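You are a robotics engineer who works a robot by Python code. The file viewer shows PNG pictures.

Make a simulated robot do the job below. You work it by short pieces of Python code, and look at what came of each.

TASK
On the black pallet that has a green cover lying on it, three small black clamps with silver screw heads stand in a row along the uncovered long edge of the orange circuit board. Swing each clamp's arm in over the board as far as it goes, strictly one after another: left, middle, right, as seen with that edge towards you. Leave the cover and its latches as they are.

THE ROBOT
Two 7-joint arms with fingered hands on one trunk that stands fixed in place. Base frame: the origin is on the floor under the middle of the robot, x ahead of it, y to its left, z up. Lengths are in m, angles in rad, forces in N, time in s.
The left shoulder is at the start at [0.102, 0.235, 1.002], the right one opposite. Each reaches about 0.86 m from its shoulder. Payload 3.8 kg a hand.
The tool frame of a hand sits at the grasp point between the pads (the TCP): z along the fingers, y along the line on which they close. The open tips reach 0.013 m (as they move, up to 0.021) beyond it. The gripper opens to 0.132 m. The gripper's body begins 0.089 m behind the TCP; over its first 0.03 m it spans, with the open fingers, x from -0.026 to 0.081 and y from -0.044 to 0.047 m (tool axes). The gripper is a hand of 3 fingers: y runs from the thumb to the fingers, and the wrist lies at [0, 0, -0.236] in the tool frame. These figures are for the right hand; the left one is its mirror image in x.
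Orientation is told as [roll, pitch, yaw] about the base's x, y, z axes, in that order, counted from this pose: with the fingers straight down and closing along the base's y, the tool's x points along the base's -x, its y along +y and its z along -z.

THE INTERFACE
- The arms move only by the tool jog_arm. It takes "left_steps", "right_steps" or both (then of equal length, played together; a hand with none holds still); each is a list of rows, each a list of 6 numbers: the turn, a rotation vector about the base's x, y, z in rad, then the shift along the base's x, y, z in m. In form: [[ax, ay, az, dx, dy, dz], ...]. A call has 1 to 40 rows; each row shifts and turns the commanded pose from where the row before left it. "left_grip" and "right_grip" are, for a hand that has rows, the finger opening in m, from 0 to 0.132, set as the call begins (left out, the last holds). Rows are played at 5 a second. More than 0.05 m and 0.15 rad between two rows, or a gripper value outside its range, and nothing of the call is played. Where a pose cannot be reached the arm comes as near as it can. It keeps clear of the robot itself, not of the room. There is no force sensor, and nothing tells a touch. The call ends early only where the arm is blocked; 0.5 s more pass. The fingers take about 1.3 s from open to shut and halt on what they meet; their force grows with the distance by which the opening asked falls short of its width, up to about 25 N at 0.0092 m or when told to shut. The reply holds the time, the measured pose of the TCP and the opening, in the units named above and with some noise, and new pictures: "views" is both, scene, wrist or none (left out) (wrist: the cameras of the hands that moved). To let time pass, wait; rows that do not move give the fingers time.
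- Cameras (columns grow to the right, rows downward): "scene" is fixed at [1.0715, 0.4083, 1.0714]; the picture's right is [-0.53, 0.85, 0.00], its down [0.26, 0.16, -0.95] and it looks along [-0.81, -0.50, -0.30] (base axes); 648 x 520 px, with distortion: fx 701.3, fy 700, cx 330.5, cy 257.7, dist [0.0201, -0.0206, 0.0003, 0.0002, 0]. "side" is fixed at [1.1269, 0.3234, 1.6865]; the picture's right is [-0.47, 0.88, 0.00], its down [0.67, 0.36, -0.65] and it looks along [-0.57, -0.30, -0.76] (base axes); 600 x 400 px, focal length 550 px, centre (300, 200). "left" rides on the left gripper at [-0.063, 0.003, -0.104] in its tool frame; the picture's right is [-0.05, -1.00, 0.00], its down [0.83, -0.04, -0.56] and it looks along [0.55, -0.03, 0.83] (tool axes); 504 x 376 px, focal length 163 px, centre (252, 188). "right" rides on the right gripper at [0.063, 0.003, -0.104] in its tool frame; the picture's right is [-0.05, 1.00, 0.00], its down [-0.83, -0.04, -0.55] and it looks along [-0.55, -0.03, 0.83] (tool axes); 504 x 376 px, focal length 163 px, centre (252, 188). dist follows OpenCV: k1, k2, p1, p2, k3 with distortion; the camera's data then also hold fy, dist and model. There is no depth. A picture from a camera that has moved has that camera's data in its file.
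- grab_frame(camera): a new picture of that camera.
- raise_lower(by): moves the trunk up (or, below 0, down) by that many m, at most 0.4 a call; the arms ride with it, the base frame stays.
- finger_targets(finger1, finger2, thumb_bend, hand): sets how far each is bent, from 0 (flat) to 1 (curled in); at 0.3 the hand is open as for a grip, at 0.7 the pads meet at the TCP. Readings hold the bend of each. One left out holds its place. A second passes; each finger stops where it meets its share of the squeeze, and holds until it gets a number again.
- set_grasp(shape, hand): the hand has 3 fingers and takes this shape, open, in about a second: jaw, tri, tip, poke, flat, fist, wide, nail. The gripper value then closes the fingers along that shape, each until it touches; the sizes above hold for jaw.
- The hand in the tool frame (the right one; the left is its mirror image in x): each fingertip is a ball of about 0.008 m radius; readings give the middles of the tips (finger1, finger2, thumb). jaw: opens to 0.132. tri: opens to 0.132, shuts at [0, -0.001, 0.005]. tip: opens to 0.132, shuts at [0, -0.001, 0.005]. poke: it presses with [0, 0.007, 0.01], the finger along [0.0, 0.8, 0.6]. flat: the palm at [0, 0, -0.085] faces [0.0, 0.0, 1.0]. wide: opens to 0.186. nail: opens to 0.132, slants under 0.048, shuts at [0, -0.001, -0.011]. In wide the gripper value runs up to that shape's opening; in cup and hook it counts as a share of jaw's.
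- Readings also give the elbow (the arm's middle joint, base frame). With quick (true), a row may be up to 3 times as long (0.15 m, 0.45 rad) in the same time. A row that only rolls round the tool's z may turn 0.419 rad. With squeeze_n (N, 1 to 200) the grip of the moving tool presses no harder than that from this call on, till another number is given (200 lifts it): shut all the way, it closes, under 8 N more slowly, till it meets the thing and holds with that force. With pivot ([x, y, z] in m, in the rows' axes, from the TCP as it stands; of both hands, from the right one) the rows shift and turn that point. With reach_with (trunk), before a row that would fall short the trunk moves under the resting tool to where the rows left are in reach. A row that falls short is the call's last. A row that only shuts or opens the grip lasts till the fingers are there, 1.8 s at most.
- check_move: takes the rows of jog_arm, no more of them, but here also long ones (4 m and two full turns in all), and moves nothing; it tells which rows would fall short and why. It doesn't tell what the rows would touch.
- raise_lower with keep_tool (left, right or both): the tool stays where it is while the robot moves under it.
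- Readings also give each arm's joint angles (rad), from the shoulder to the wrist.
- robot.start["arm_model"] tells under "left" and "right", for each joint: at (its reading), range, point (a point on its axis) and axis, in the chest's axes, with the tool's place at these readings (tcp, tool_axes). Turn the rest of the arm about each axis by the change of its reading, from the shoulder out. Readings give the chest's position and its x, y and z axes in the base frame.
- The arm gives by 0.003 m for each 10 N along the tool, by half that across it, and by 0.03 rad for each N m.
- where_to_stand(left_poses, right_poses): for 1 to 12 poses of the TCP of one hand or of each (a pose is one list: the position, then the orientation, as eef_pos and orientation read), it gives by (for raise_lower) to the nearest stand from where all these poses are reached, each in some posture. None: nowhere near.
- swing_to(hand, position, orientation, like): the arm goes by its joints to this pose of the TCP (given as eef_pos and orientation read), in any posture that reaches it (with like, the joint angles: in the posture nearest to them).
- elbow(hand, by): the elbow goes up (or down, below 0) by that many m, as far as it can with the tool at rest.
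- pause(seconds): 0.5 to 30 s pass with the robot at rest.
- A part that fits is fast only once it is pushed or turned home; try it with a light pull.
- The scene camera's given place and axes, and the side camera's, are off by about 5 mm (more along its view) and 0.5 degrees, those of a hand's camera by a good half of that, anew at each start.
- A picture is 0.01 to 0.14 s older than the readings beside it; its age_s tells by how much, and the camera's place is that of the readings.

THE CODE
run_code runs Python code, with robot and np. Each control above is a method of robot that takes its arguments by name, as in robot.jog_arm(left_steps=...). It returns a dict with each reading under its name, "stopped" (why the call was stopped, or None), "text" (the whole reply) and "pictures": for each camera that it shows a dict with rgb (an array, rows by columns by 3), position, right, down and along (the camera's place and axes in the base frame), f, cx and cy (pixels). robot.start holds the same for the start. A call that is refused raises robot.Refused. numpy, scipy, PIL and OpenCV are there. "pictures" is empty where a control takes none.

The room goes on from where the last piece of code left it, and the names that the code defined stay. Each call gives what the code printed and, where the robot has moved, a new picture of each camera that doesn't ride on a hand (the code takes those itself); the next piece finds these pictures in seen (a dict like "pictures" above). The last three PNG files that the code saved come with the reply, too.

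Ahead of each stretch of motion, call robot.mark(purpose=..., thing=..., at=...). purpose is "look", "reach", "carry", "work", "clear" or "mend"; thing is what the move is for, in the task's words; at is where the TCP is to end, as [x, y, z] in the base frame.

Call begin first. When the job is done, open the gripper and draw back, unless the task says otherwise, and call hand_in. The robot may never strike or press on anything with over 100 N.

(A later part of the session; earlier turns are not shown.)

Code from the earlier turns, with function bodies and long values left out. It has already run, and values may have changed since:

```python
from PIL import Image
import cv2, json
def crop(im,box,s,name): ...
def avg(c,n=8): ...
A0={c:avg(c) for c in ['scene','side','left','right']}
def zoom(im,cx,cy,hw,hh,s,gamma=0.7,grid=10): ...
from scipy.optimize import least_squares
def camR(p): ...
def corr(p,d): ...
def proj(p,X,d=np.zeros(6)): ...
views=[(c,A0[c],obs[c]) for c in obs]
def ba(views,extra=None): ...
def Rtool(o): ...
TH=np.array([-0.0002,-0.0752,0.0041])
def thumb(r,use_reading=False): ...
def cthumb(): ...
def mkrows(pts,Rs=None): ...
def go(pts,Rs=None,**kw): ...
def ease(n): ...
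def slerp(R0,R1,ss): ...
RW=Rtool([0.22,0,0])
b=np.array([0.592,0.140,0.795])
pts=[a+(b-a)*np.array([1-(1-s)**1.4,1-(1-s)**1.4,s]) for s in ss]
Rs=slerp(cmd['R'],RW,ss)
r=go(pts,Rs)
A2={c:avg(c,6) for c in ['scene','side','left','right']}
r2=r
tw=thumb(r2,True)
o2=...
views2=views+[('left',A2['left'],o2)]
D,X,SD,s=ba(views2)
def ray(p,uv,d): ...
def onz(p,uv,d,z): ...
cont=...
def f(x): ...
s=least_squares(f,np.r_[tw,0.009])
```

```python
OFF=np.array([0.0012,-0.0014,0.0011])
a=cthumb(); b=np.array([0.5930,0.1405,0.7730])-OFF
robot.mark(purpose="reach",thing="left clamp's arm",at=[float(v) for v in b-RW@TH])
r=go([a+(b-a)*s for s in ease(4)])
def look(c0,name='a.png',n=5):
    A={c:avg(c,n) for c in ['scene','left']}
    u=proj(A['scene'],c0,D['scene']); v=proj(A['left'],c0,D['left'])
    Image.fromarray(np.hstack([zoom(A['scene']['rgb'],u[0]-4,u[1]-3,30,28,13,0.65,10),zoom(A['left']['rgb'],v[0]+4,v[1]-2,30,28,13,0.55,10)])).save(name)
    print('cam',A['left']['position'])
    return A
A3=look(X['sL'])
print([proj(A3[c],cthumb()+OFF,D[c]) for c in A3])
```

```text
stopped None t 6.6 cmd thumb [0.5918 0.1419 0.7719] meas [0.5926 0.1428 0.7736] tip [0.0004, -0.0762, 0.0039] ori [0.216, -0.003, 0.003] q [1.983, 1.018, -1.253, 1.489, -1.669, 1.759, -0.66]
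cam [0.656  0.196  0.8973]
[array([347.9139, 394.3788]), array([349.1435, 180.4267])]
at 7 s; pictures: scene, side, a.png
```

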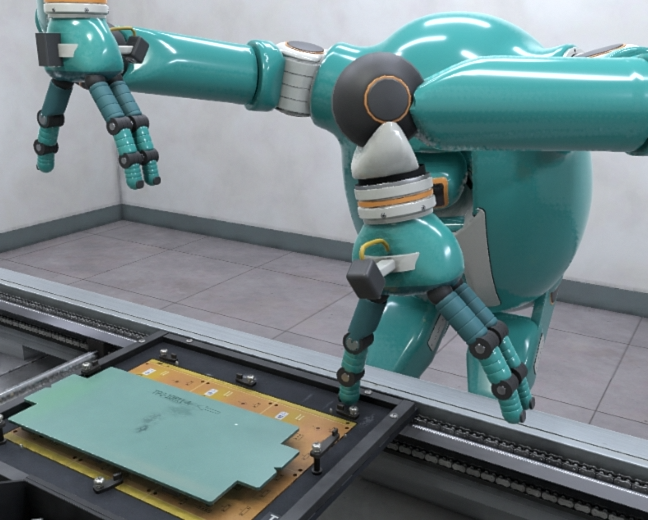

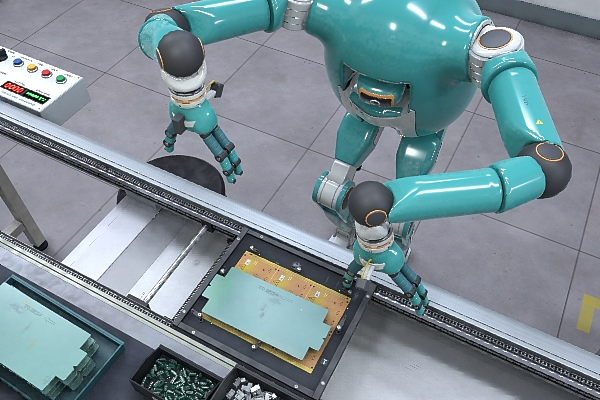

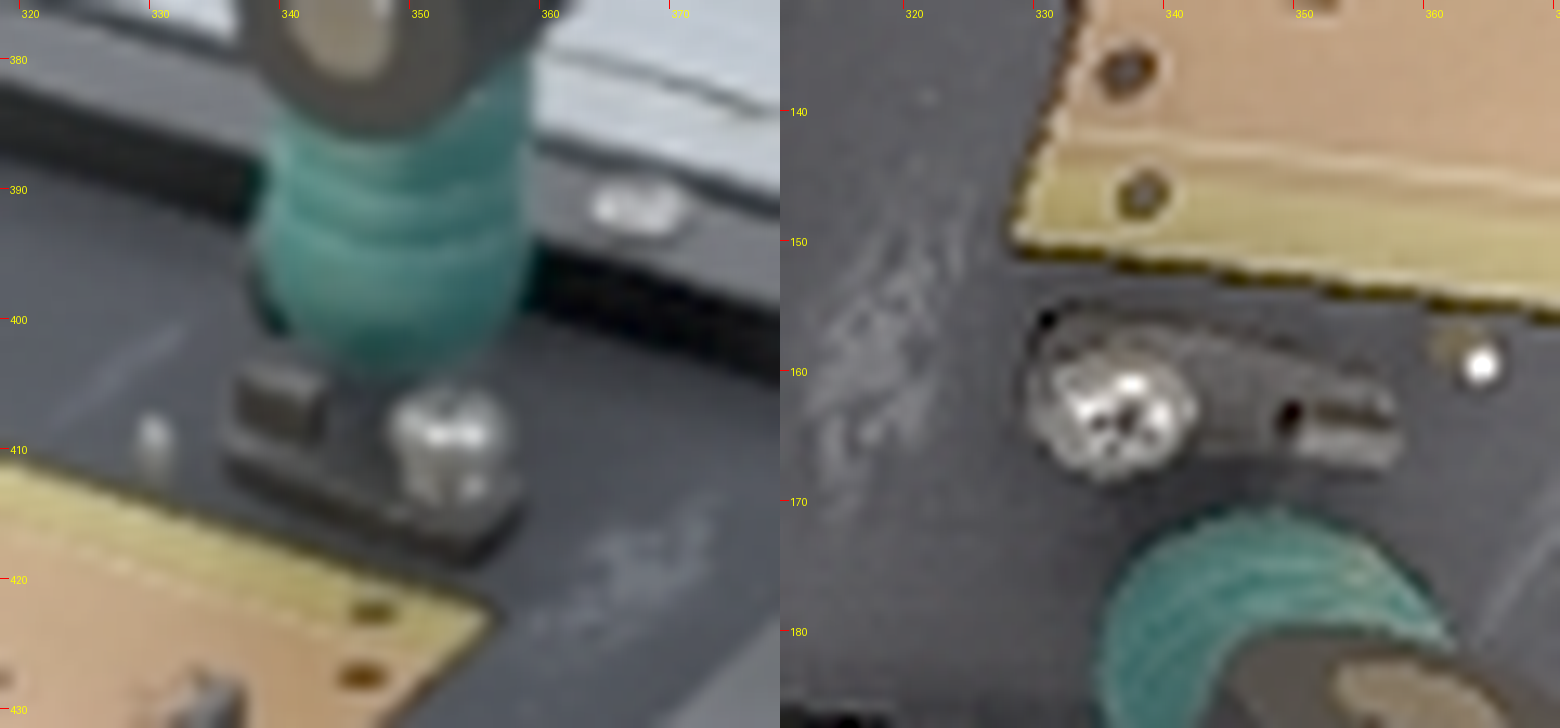

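```python
OFF=np.array([0.001,0.0,0.0016])
def arc(piv,sg,phis,rs,z=0.7730):
    # sg=-1: arm starts towards -y ; phi from the start direction towards +x
    return [np.array([piv[0]+r*np.sin(np.radians(f)),piv[1]+sg*r*np.cos(np.radians(f)),z])-OFF for f,r in zip(phis,rs)]
phis=[-40,-28,-15,-2,11,23,34,42]; rs=np.array([15.6,15.2,14.9,14.4,14.2,14.4,14.9,15.2])/1000
pts=arc(X['sL'],-1,phis,rs)
robot.mark(purpose="work",thing="left clamp's arm",at=[float(v) for v in pts[-1]-RW@TH])
r=go(pts)
A4=look(X['sL']+[0.006,0,0])
def tvis(A):
    p=A['left']; p2=A2['left']
    loc=camR(p2).T@(np.array([0.5932,0.1386,0.7961])-p2['position'])
    return p['position']+camR(p)@loc
print(tvis(A3),tvis(A4),cthumb()+OFF)
```

```text
stopped None t 8.7 cmd thumb [0.6144 0.1414 0.7714] meas [0.6148 0.1411 0.7725] tip [0.0004, -0.0762, 0.0039] ori [0.215, -0.001, 0.004] q [1.998, 0.965, -1.26, 1.368, -1.686, 1.752, -0.731]
cam [0.6793 0.1943 0.8964]
[0.5926 0.1419 0.7741] [0.616  0.1403 0.7731] [0.6154 0.1414 0.773 ]
at 9 s; pictures: scene, side, a.png
```

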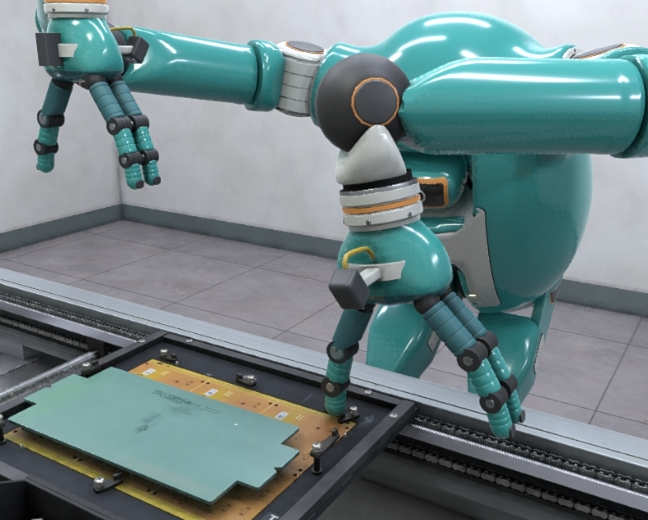

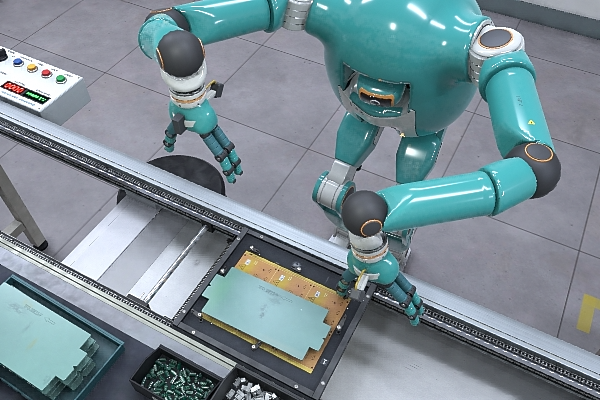

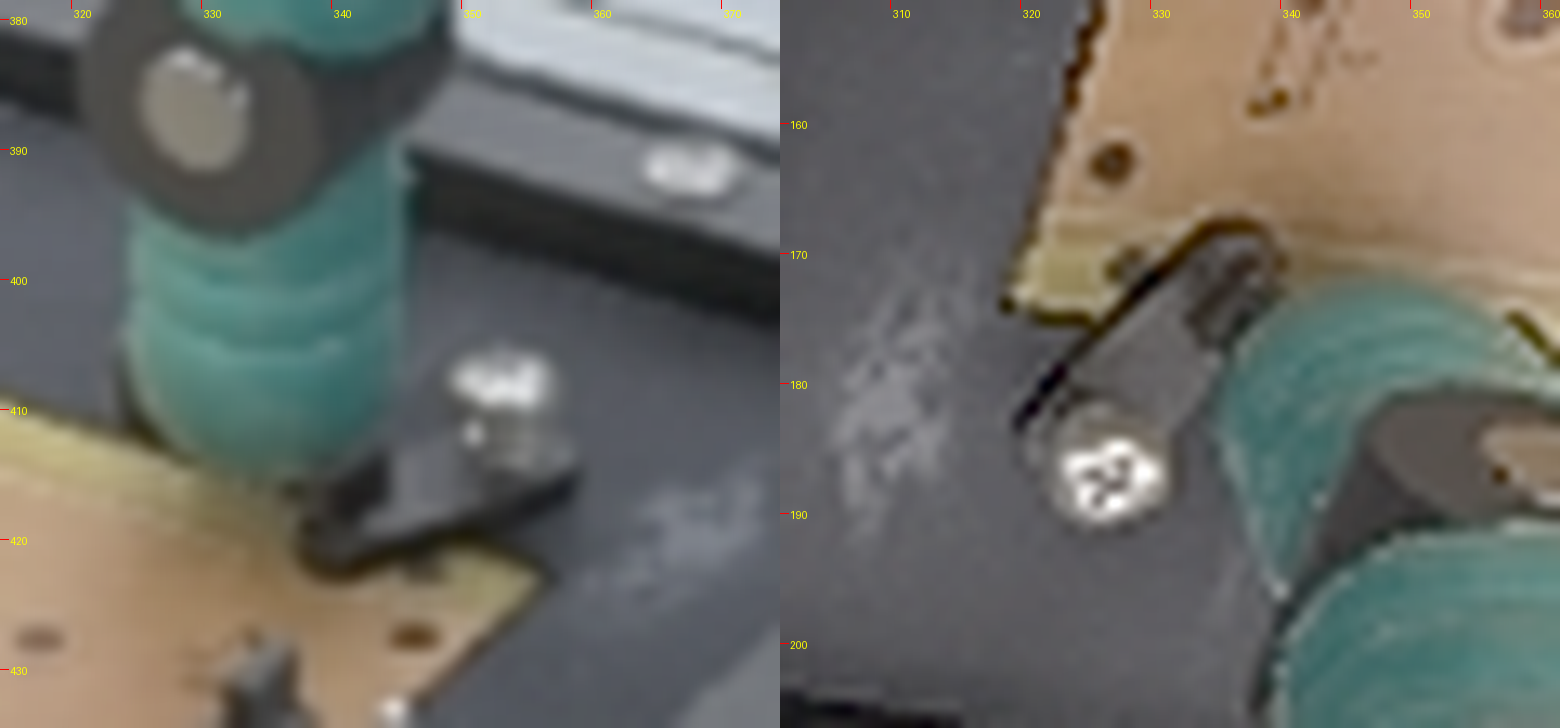

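```python
def rect(p,d,c,z,half=0.024,s=12000,gamma=0.55):
    n=int(2*half*s); g=(np.arange(n)+0.5)/s-half
    YY,XX=np.meshgrid(-g,-g)   # picture up = +x, right = -y
    W=np.stack([c[0]+XX.ravel(),c[1]+YY.ravel(),np.full(n*n,z)],1)
    uv=proj(p,W,d).reshape(n,n,2).astype(np.float32)
    im=cv2.remap(p['rgb'],uv[...,0],uv[...,1],cv2.INTER_CUBIC)
    im=(255*(im/255.)**gamma).astype(np.uint8)
    im=np.ascontiguousarray(im)
    for a in range(0,181,10):
        v=np.array([np.cos(np.radians(a)),-np.sin(np.radians(a))])
        p0=n/2+v*0.0195*s; p1=n/2+v*(0.023 if a%90==0 else 0.021)*s
        cv2.line(im,tuple(map(int,p0)),tuple(map(int,p1)),(255,0,0),1)
    cv2.drawMarker(im,(n//2,n//2),(255,0,0),cv2.MARKER_CROSS,10,1)
    return im
def show(A,piv,name='b.png'):
    Image.fromarray(np.vstack([np.hstack([rect(A[c],D[c],piv,z) for c in ['left','scene']]) for z in [0.7645,0.7693]])).save(name)
show(A4,X['sL'])
show(A3,X['sL'],'c.png')
```

```text
at 9 s; pictures: b.png, c.png
```

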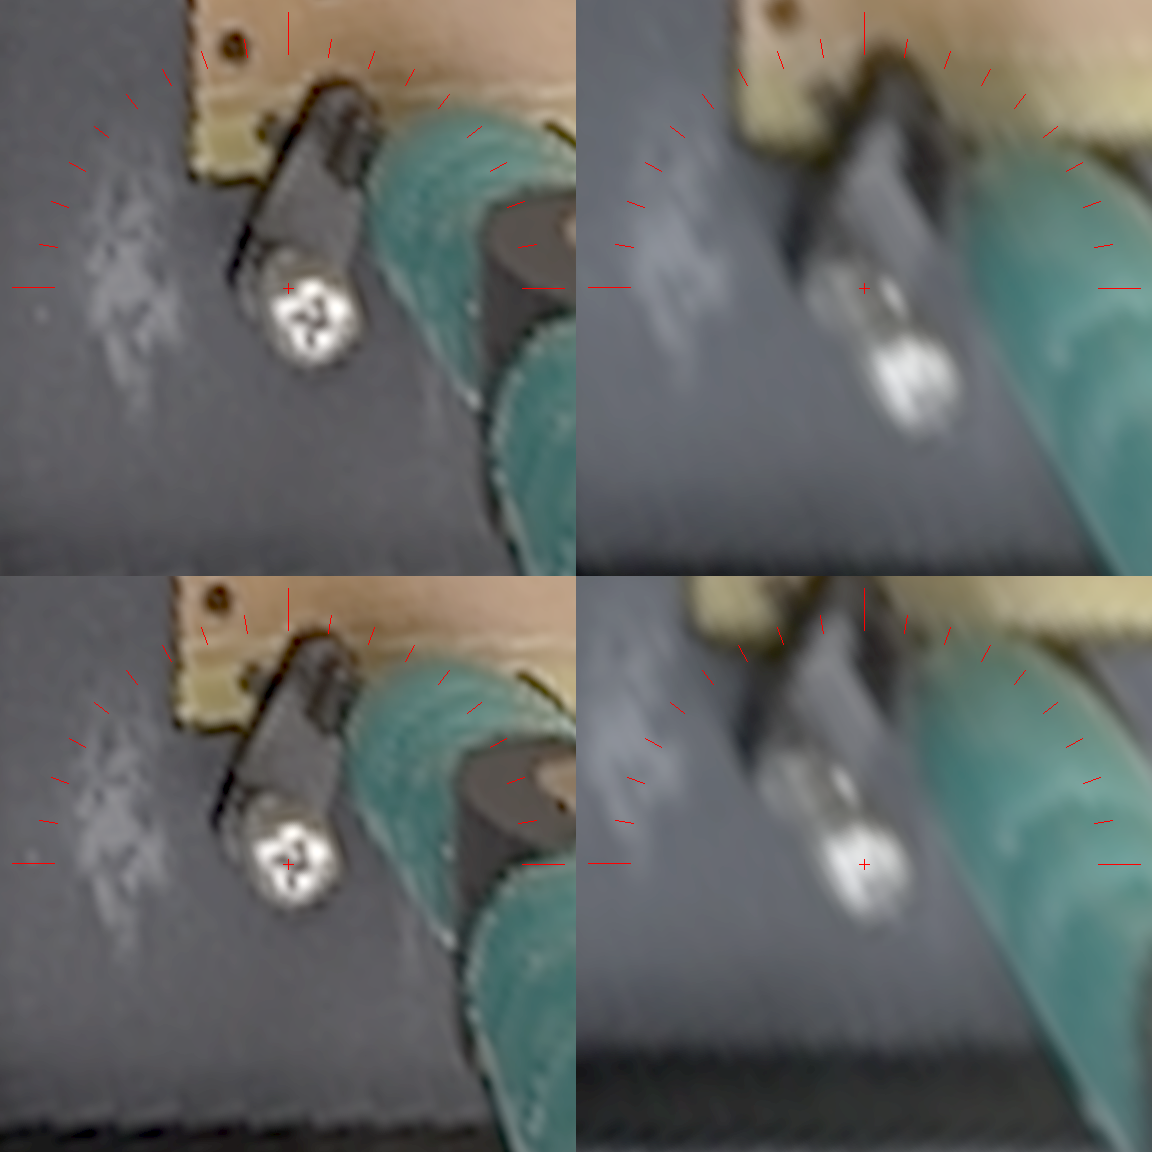

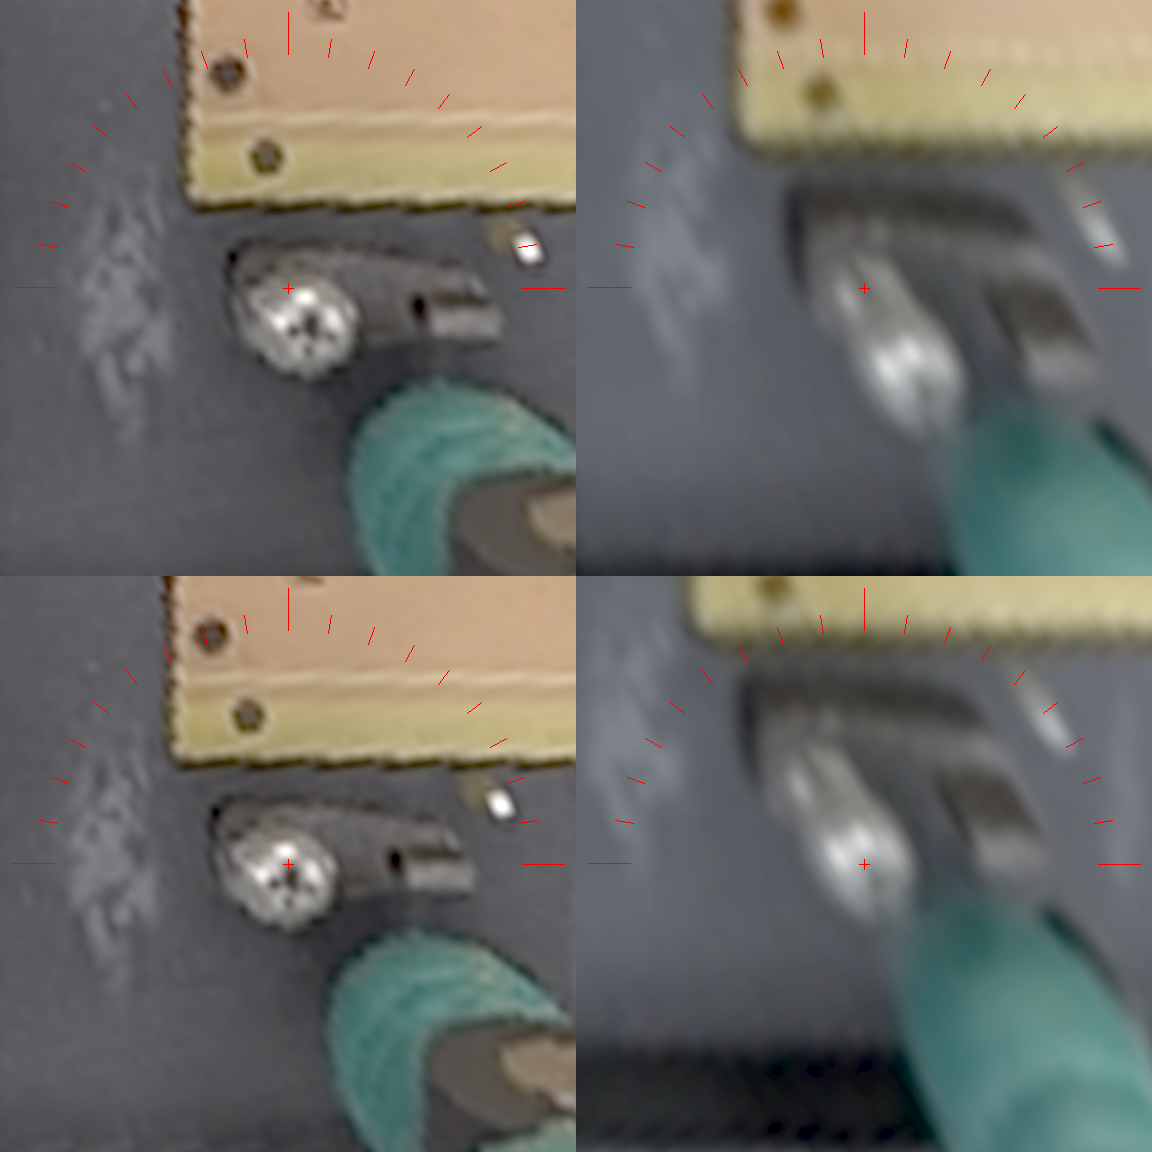

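```python
pts=[np.array(p)-OFF for p in [(0.6167,0.1432,0.773),(0.6174,0.1448,0.773),(0.6177,0.1460,0.773)]]
robot.mark(purpose="work",thing="left clamp's arm",at=[float(v) for v in pts[-1]-RW@TH])
r=go(pts)
A5=look(X['sL']+[0.006,0,0]); show(A5,X['sL'])
print(tvis(A5),cthumb()+OFF)
```

```text
stopped None t 9.6 cmd thumb [0.6167 0.146  0.7714] meas [0.6181 0.1461 0.7732] tip [0.0004, -0.0762, 0.0039] ori [0.217, -0.001, 0.004] q [1.998, 0.97, -1.26, 1.358, -1.686, 1.752, -0.745]
cam [0.6812 0.1981 0.8969]
[0.6181 0.144  0.7735] [0.6177 0.146  0.773 ]
at 10 s; pictures: scene, side, a.png, b.png
```

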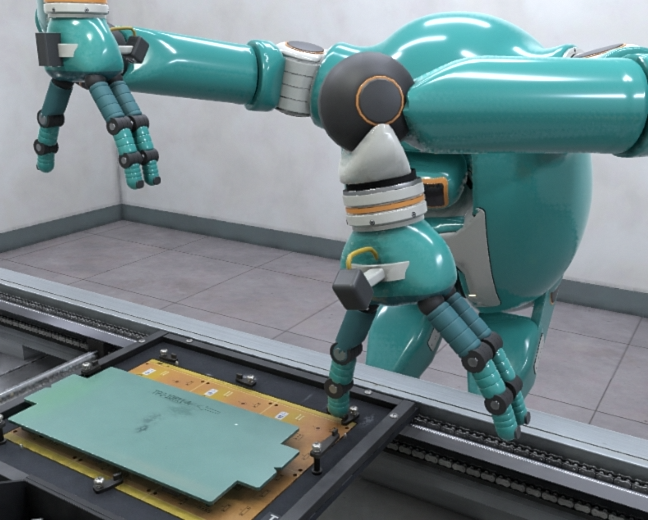

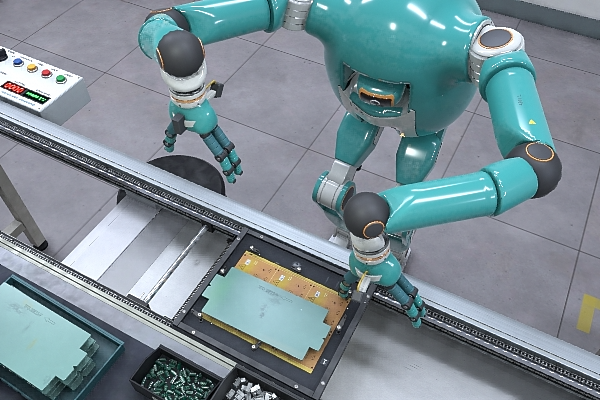

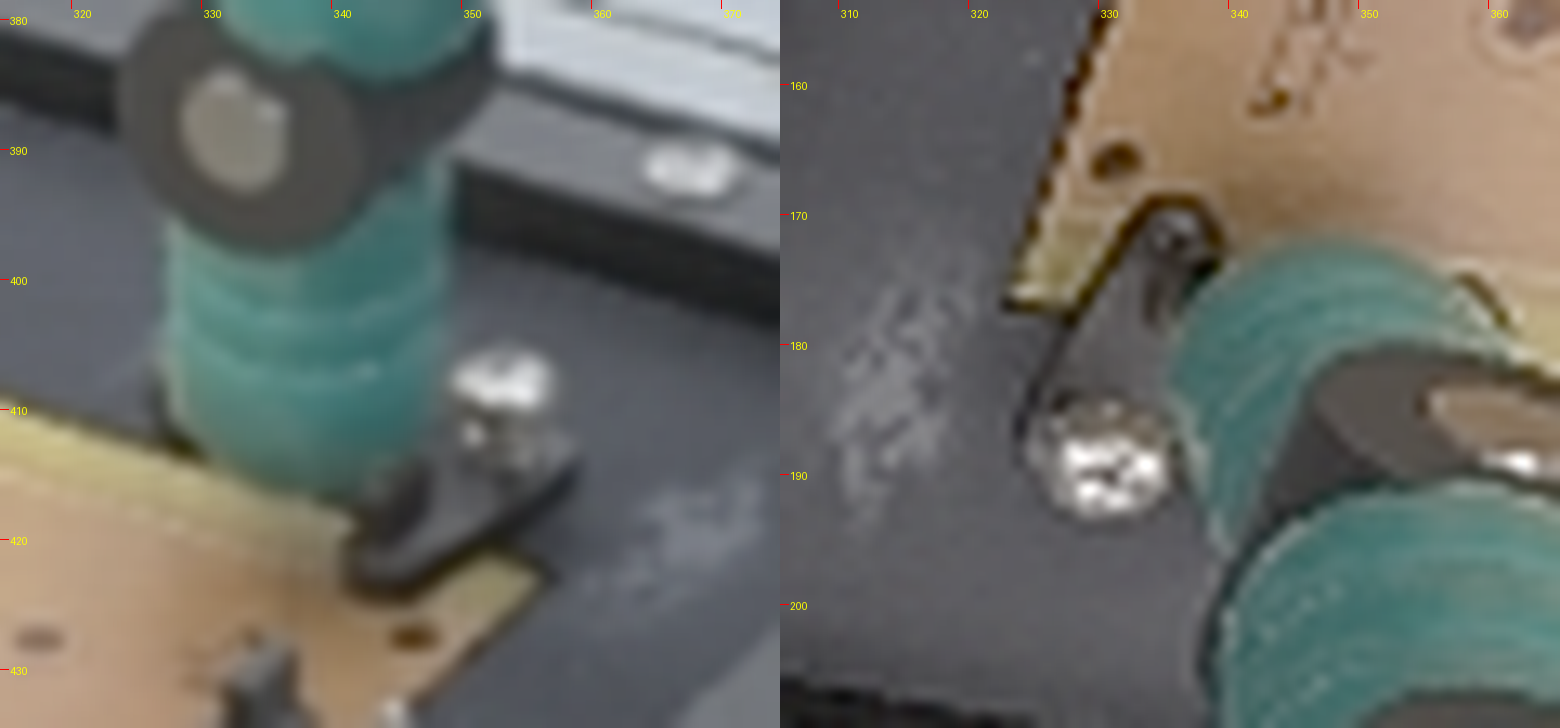

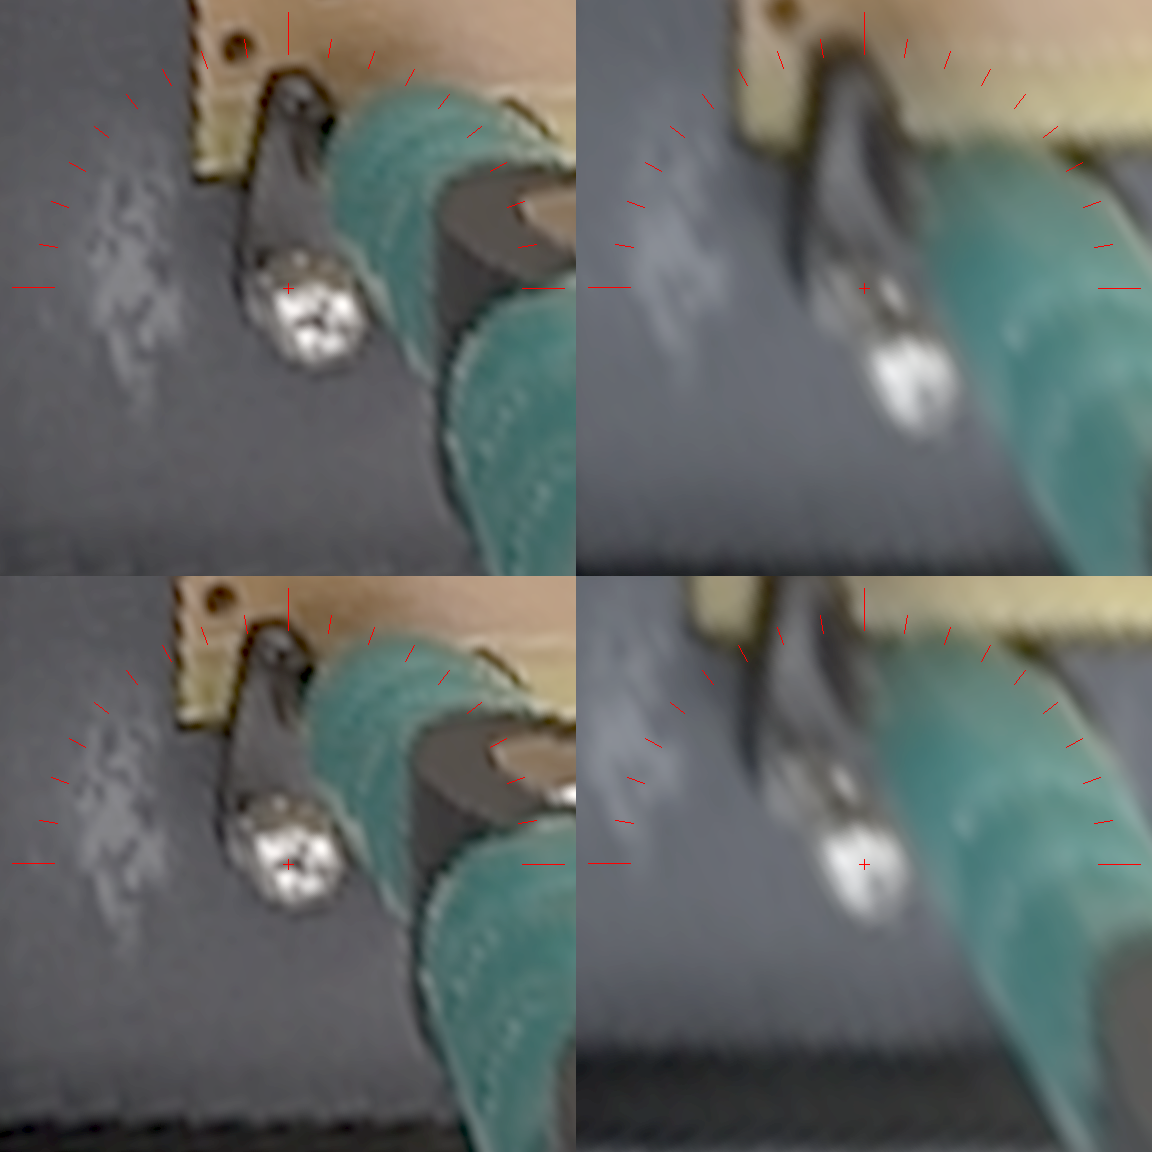

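```python
pts=[np.array(p)-OFF for p in [(0.6177,0.1471,0.773),(0.6177,0.1482,0.773)]]
robot.mark(purpose="work",thing="left clamp's arm",at=[float(v) for v in pts[-1]-RW@TH])
r=go(pts)
A6=look(X['sL']+[0.006,0,0]); show(A6,X['sL'])
print(tvis(A6),cthumb()+OFF)
```

```text
stopped None t 10.5 cmd thumb [0.6167 0.1482 0.7714] meas [0.6186 0.1487 0.7737] tip [0.001, -0.0754, 0.0031] ori [0.214, -0.002, 0.003] q [1.997, 0.979, -1.258, 1.363, -1.686, 1.751, -0.747]
cam [0.6806 0.202  0.897 ]
[0.6175 0.1474 0.7739] [0.6177 0.1482 0.773 ]
at 10 s; pictures: scene, side, a.png, b.png
```

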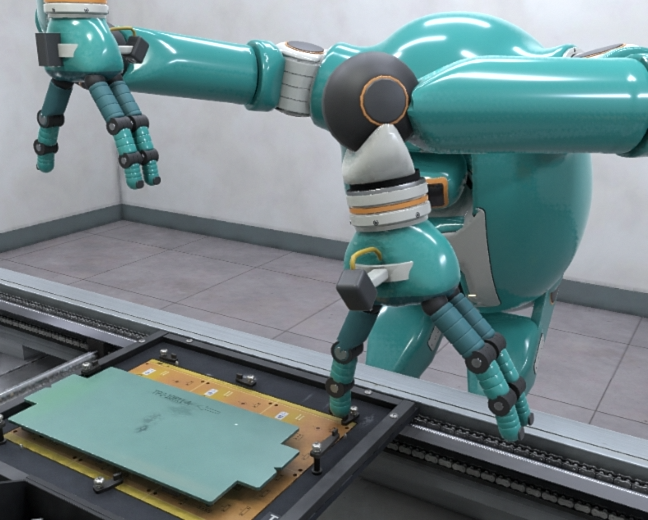

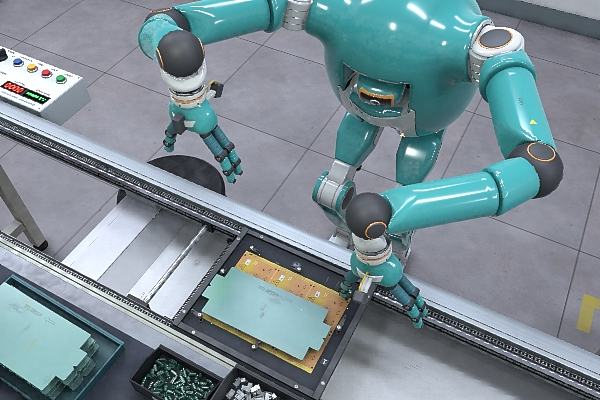

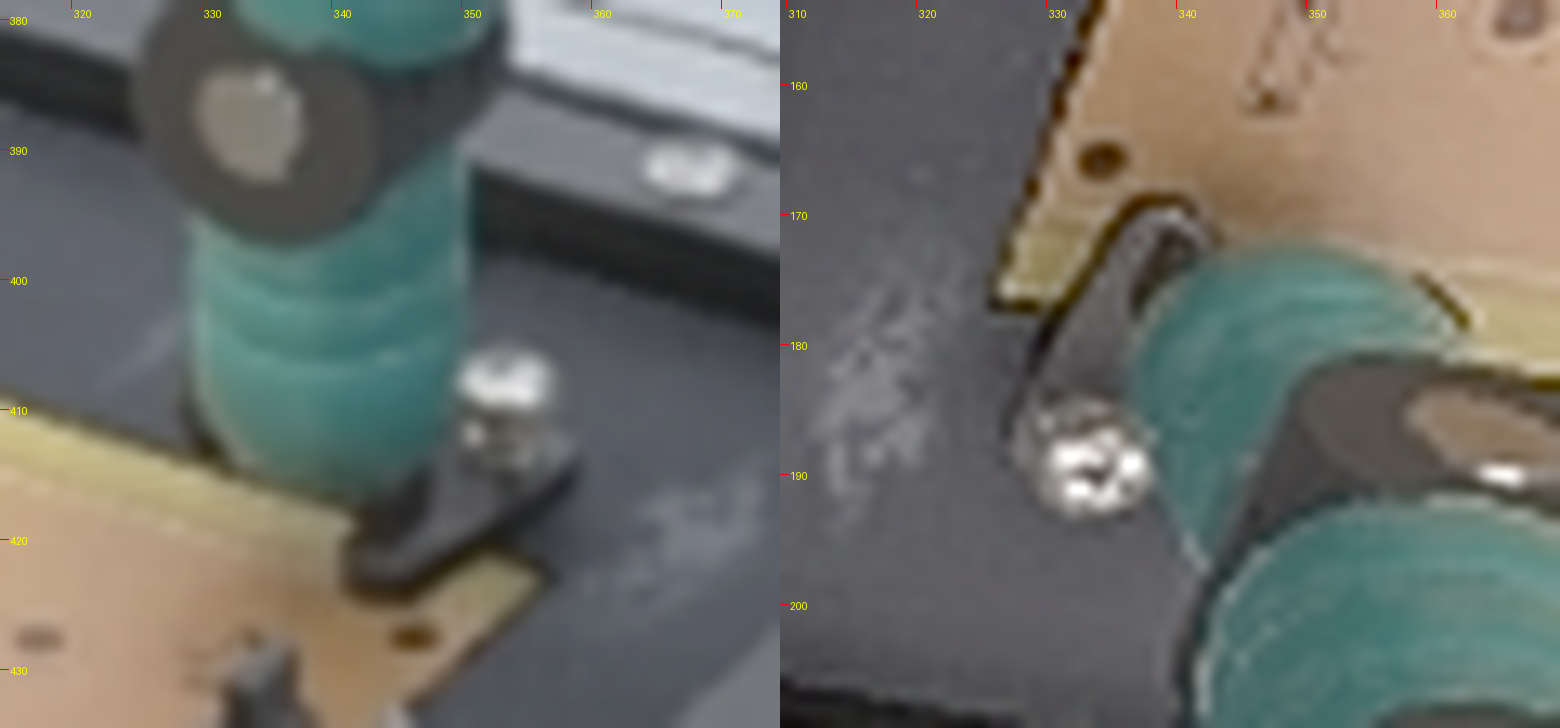

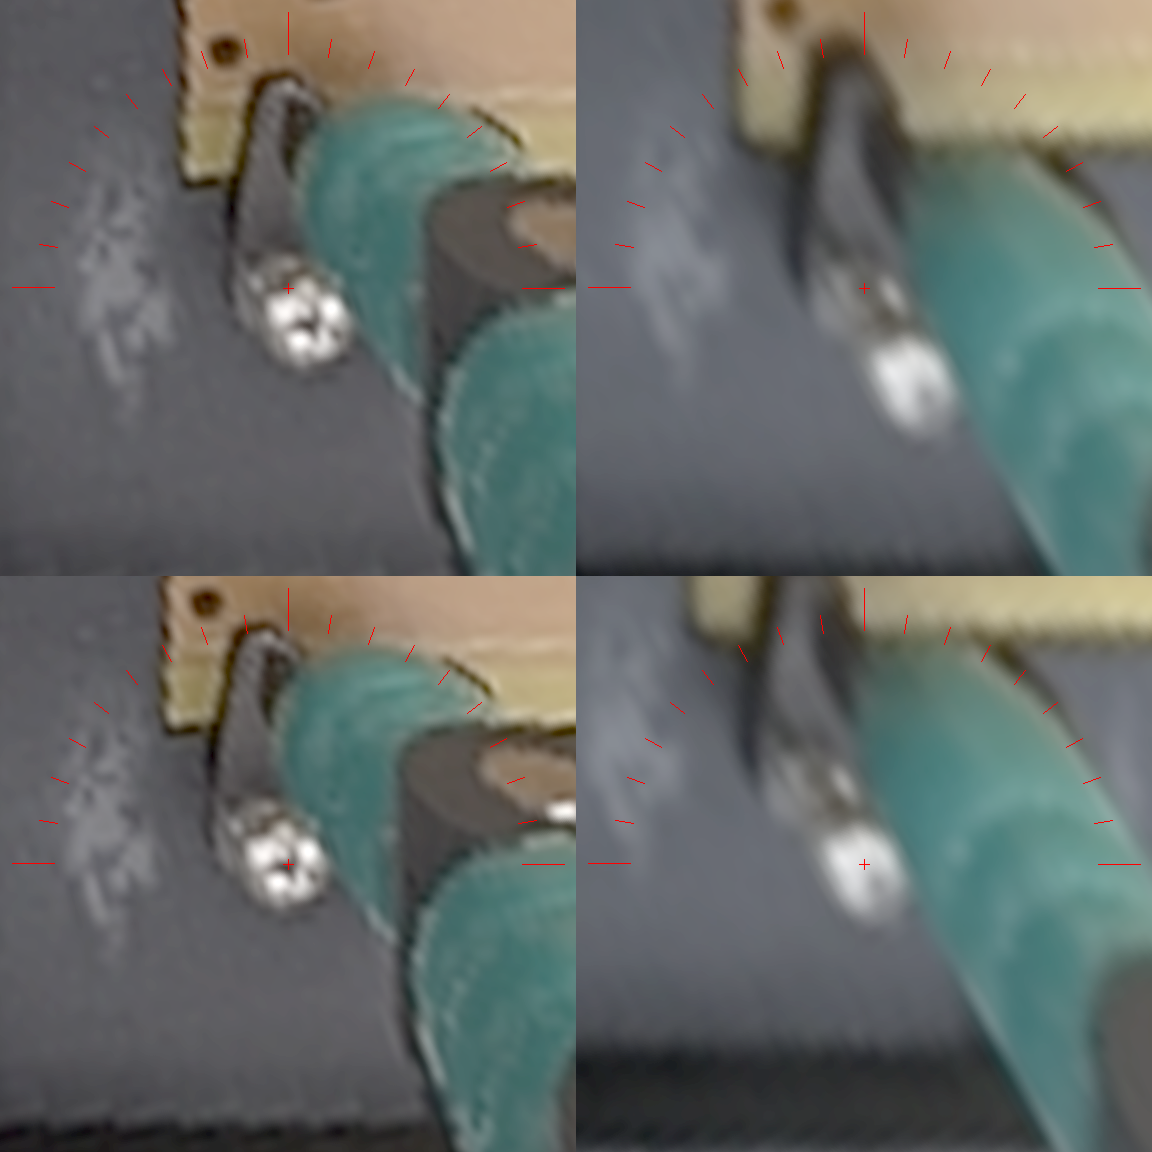

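```python
V=[(0.6177,0.1440,0.7738),(0.6170,0.1370,0.7790),(0.6135,0.1200,0.7870),(0.6070,0.0950,0.7915),(0.6000,0.0680,0.7920),(0.5950,0.0460,0.7890),(0.5930,0.0345,0.7835),(0.5927,0.0310,0.7770),(0.5927,0.0306,0.7728)]
pts=[np.array(p)-OFF for p in V]
robot.mark(purpose="reach",thing="middle clamp's arm",at=[float(v) for v in pts[-1]-RW@TH])
r=go(pts)
A7=look(X['sM']); show(A7,X['sL'],'c.png'); show(A7,X['sM'])
print(tvis(A7),cthumb()+OFF)
```

```text
stopped None t 12.6 cmd thumb [0.5917 0.0306 0.7712] meas [0.5927 0.0319 0.7733] tip [-0.0002, -0.0752, 0.0038] ori [0.219, 0.001, 0.004] q [2.11, 0.756, -1.346, 1.342, -1.611, 1.751, -0.524]
cam [0.6557 0.0837 0.8969]
[0.5923 0.0297 0.7736] [0.5927 0.0306 0.7728]
at 13 s; pictures: scene, side, a.png, c.png, b.png
```

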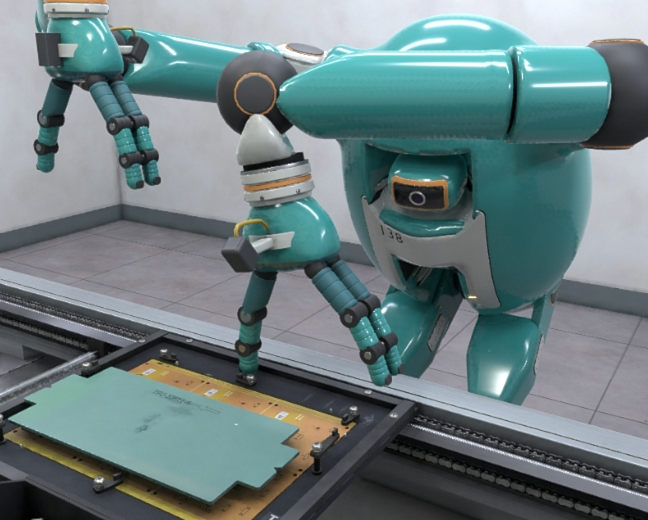

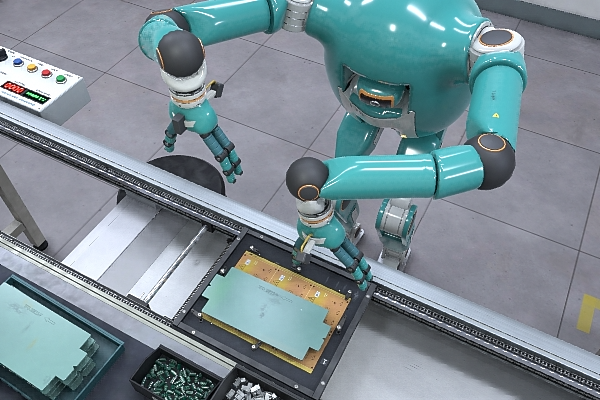

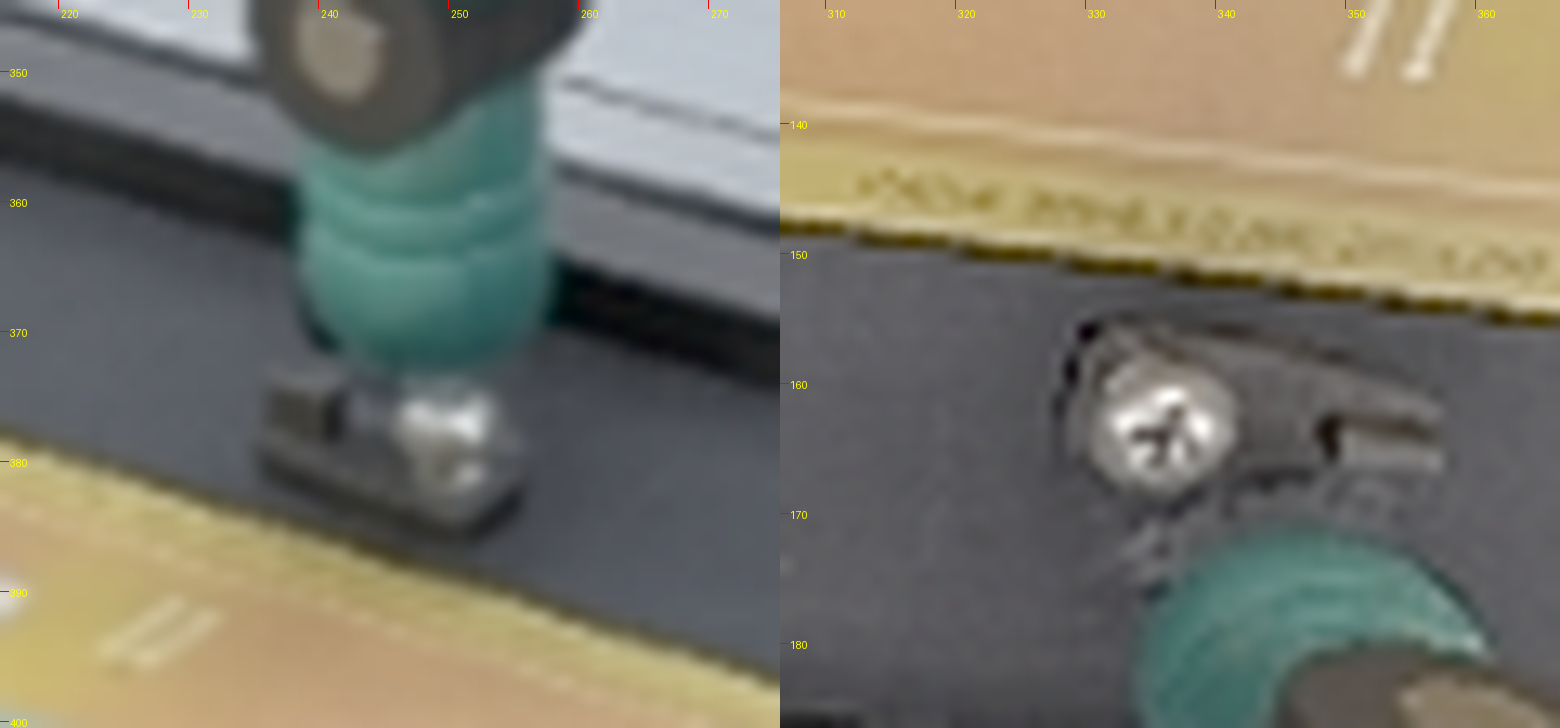

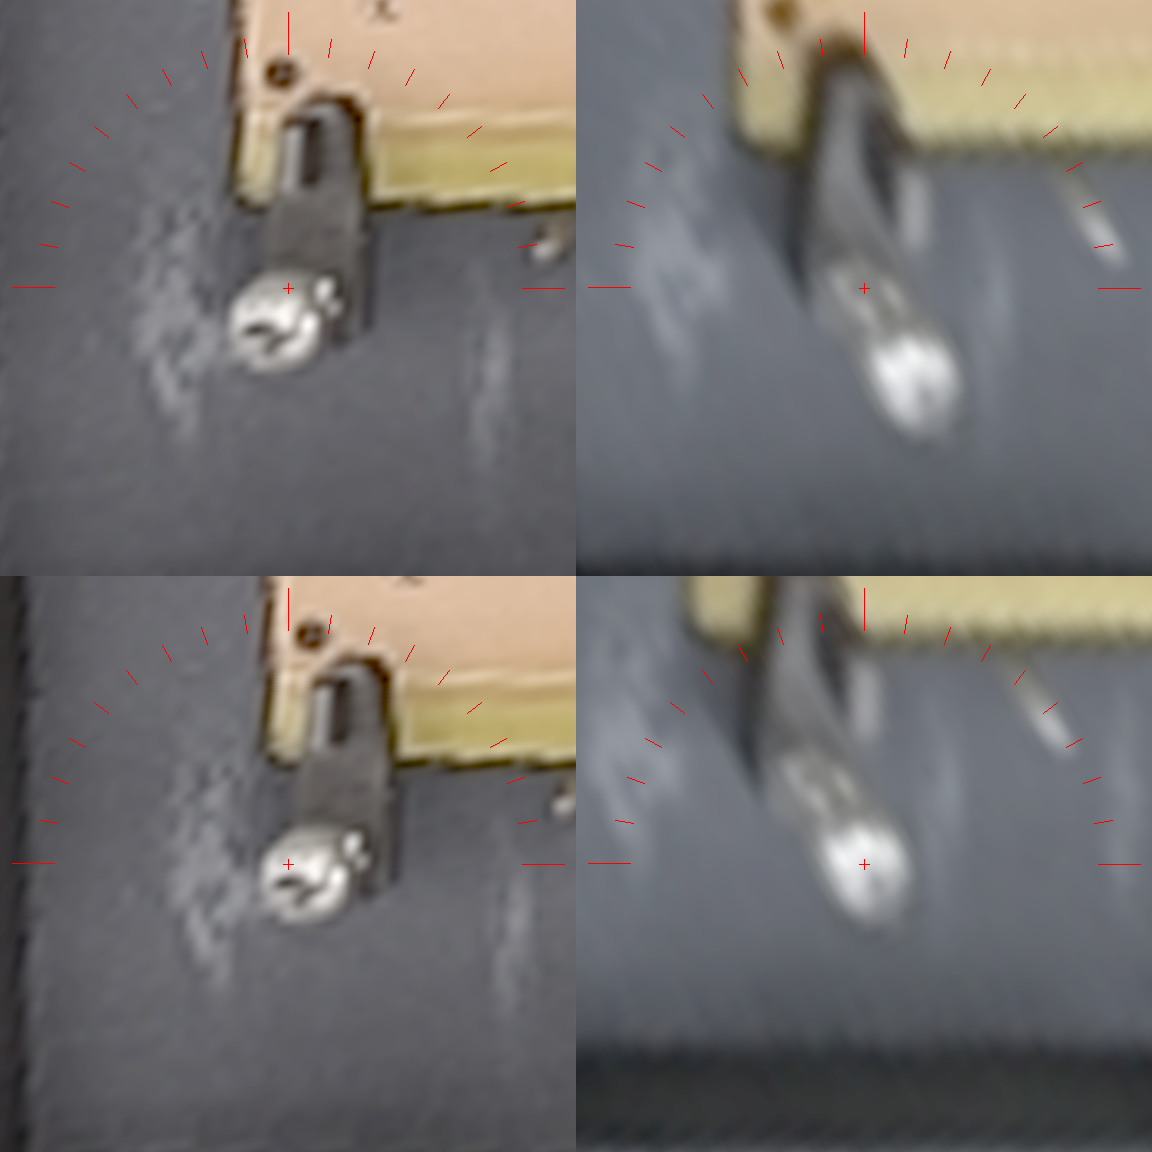

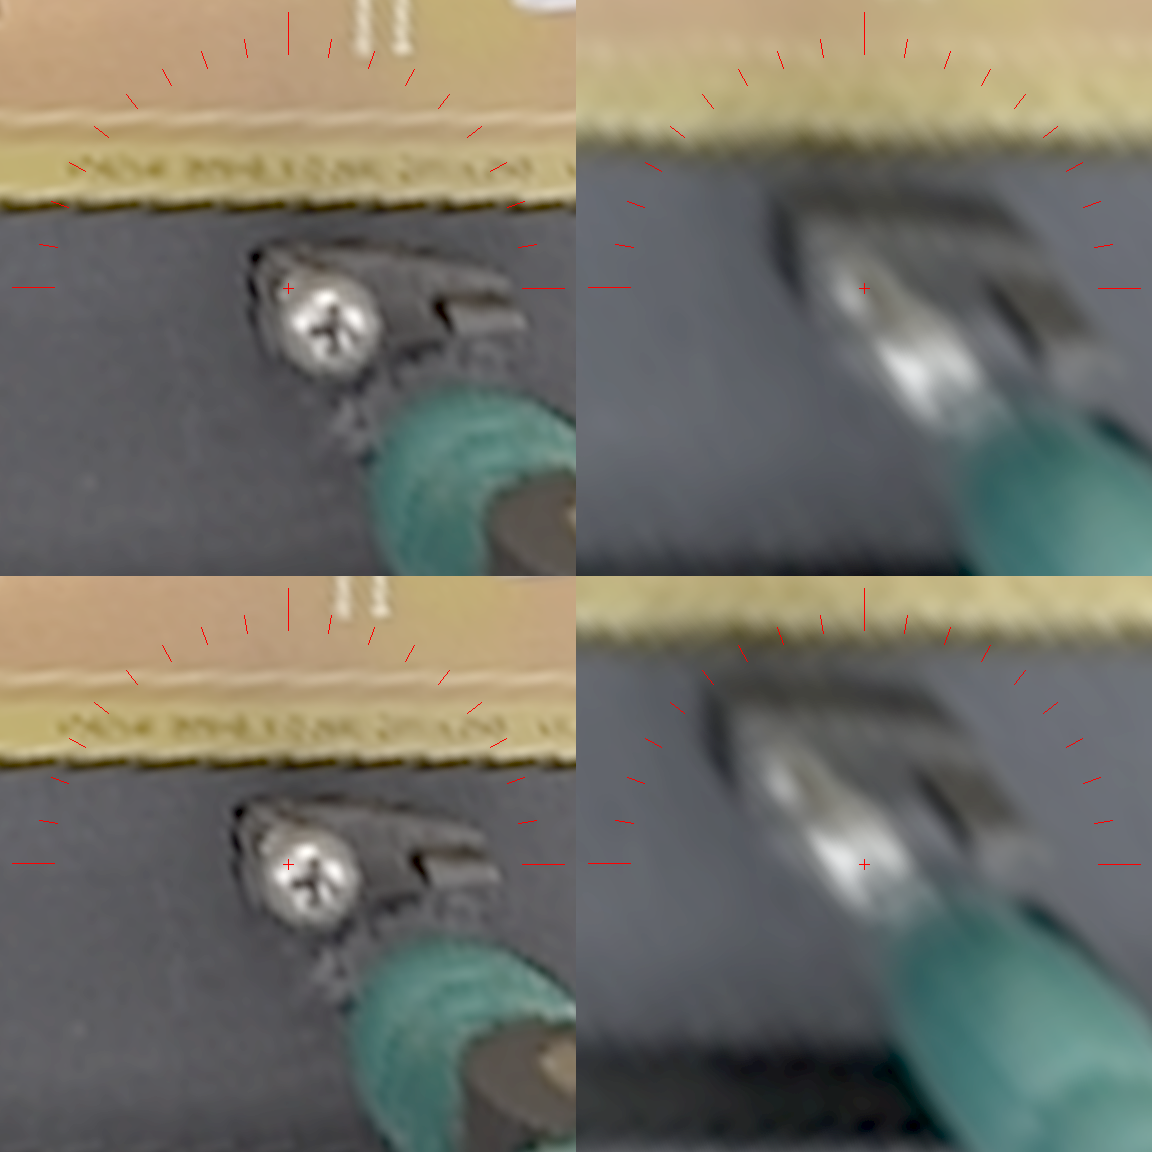

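```python
pv=X['sM']
phis=[-40,-28,-15,-2,11,23,34,43,51]; rs=np.array([15.8,15.3,15.0,14.8,14.8,14.8,15.0,15.1,15.0])/1000
pts=arc(pv,-1,phis,rs,z=0.7725)+[np.array([pv[0]+dx,pv[1]+dy,0.7725])-OFF for dx,dy in [(0.0123,-0.0074),(0.0125,-0.0060)]]
robot.mark(purpose="work",thing="middle clamp's arm",at=[float(v) for v in pts[-1]-RW@TH])
r=go(pts)
A8=look(X['sM']+[0.006,0,0]); show(A8,X['sM'])
print(tvis(A8),cthumb()+OFF)
```

```text
stopped None t 15.3 cmd thumb [0.6166 0.0372 0.7709] meas [0.617  0.0375 0.7736] tip [-0.0004, -0.0769, 0.0029] ori [0.211, -0.002, 0.001] q [2.115, 0.723, -1.349, 1.215, -1.627, 1.738, -0.621]
cam [0.68   0.0908 0.8959]
[0.6167 0.0361 0.7729] [0.6176 0.0372 0.7725]
at 15 s; pictures: scene, side, a.png, b.png
```

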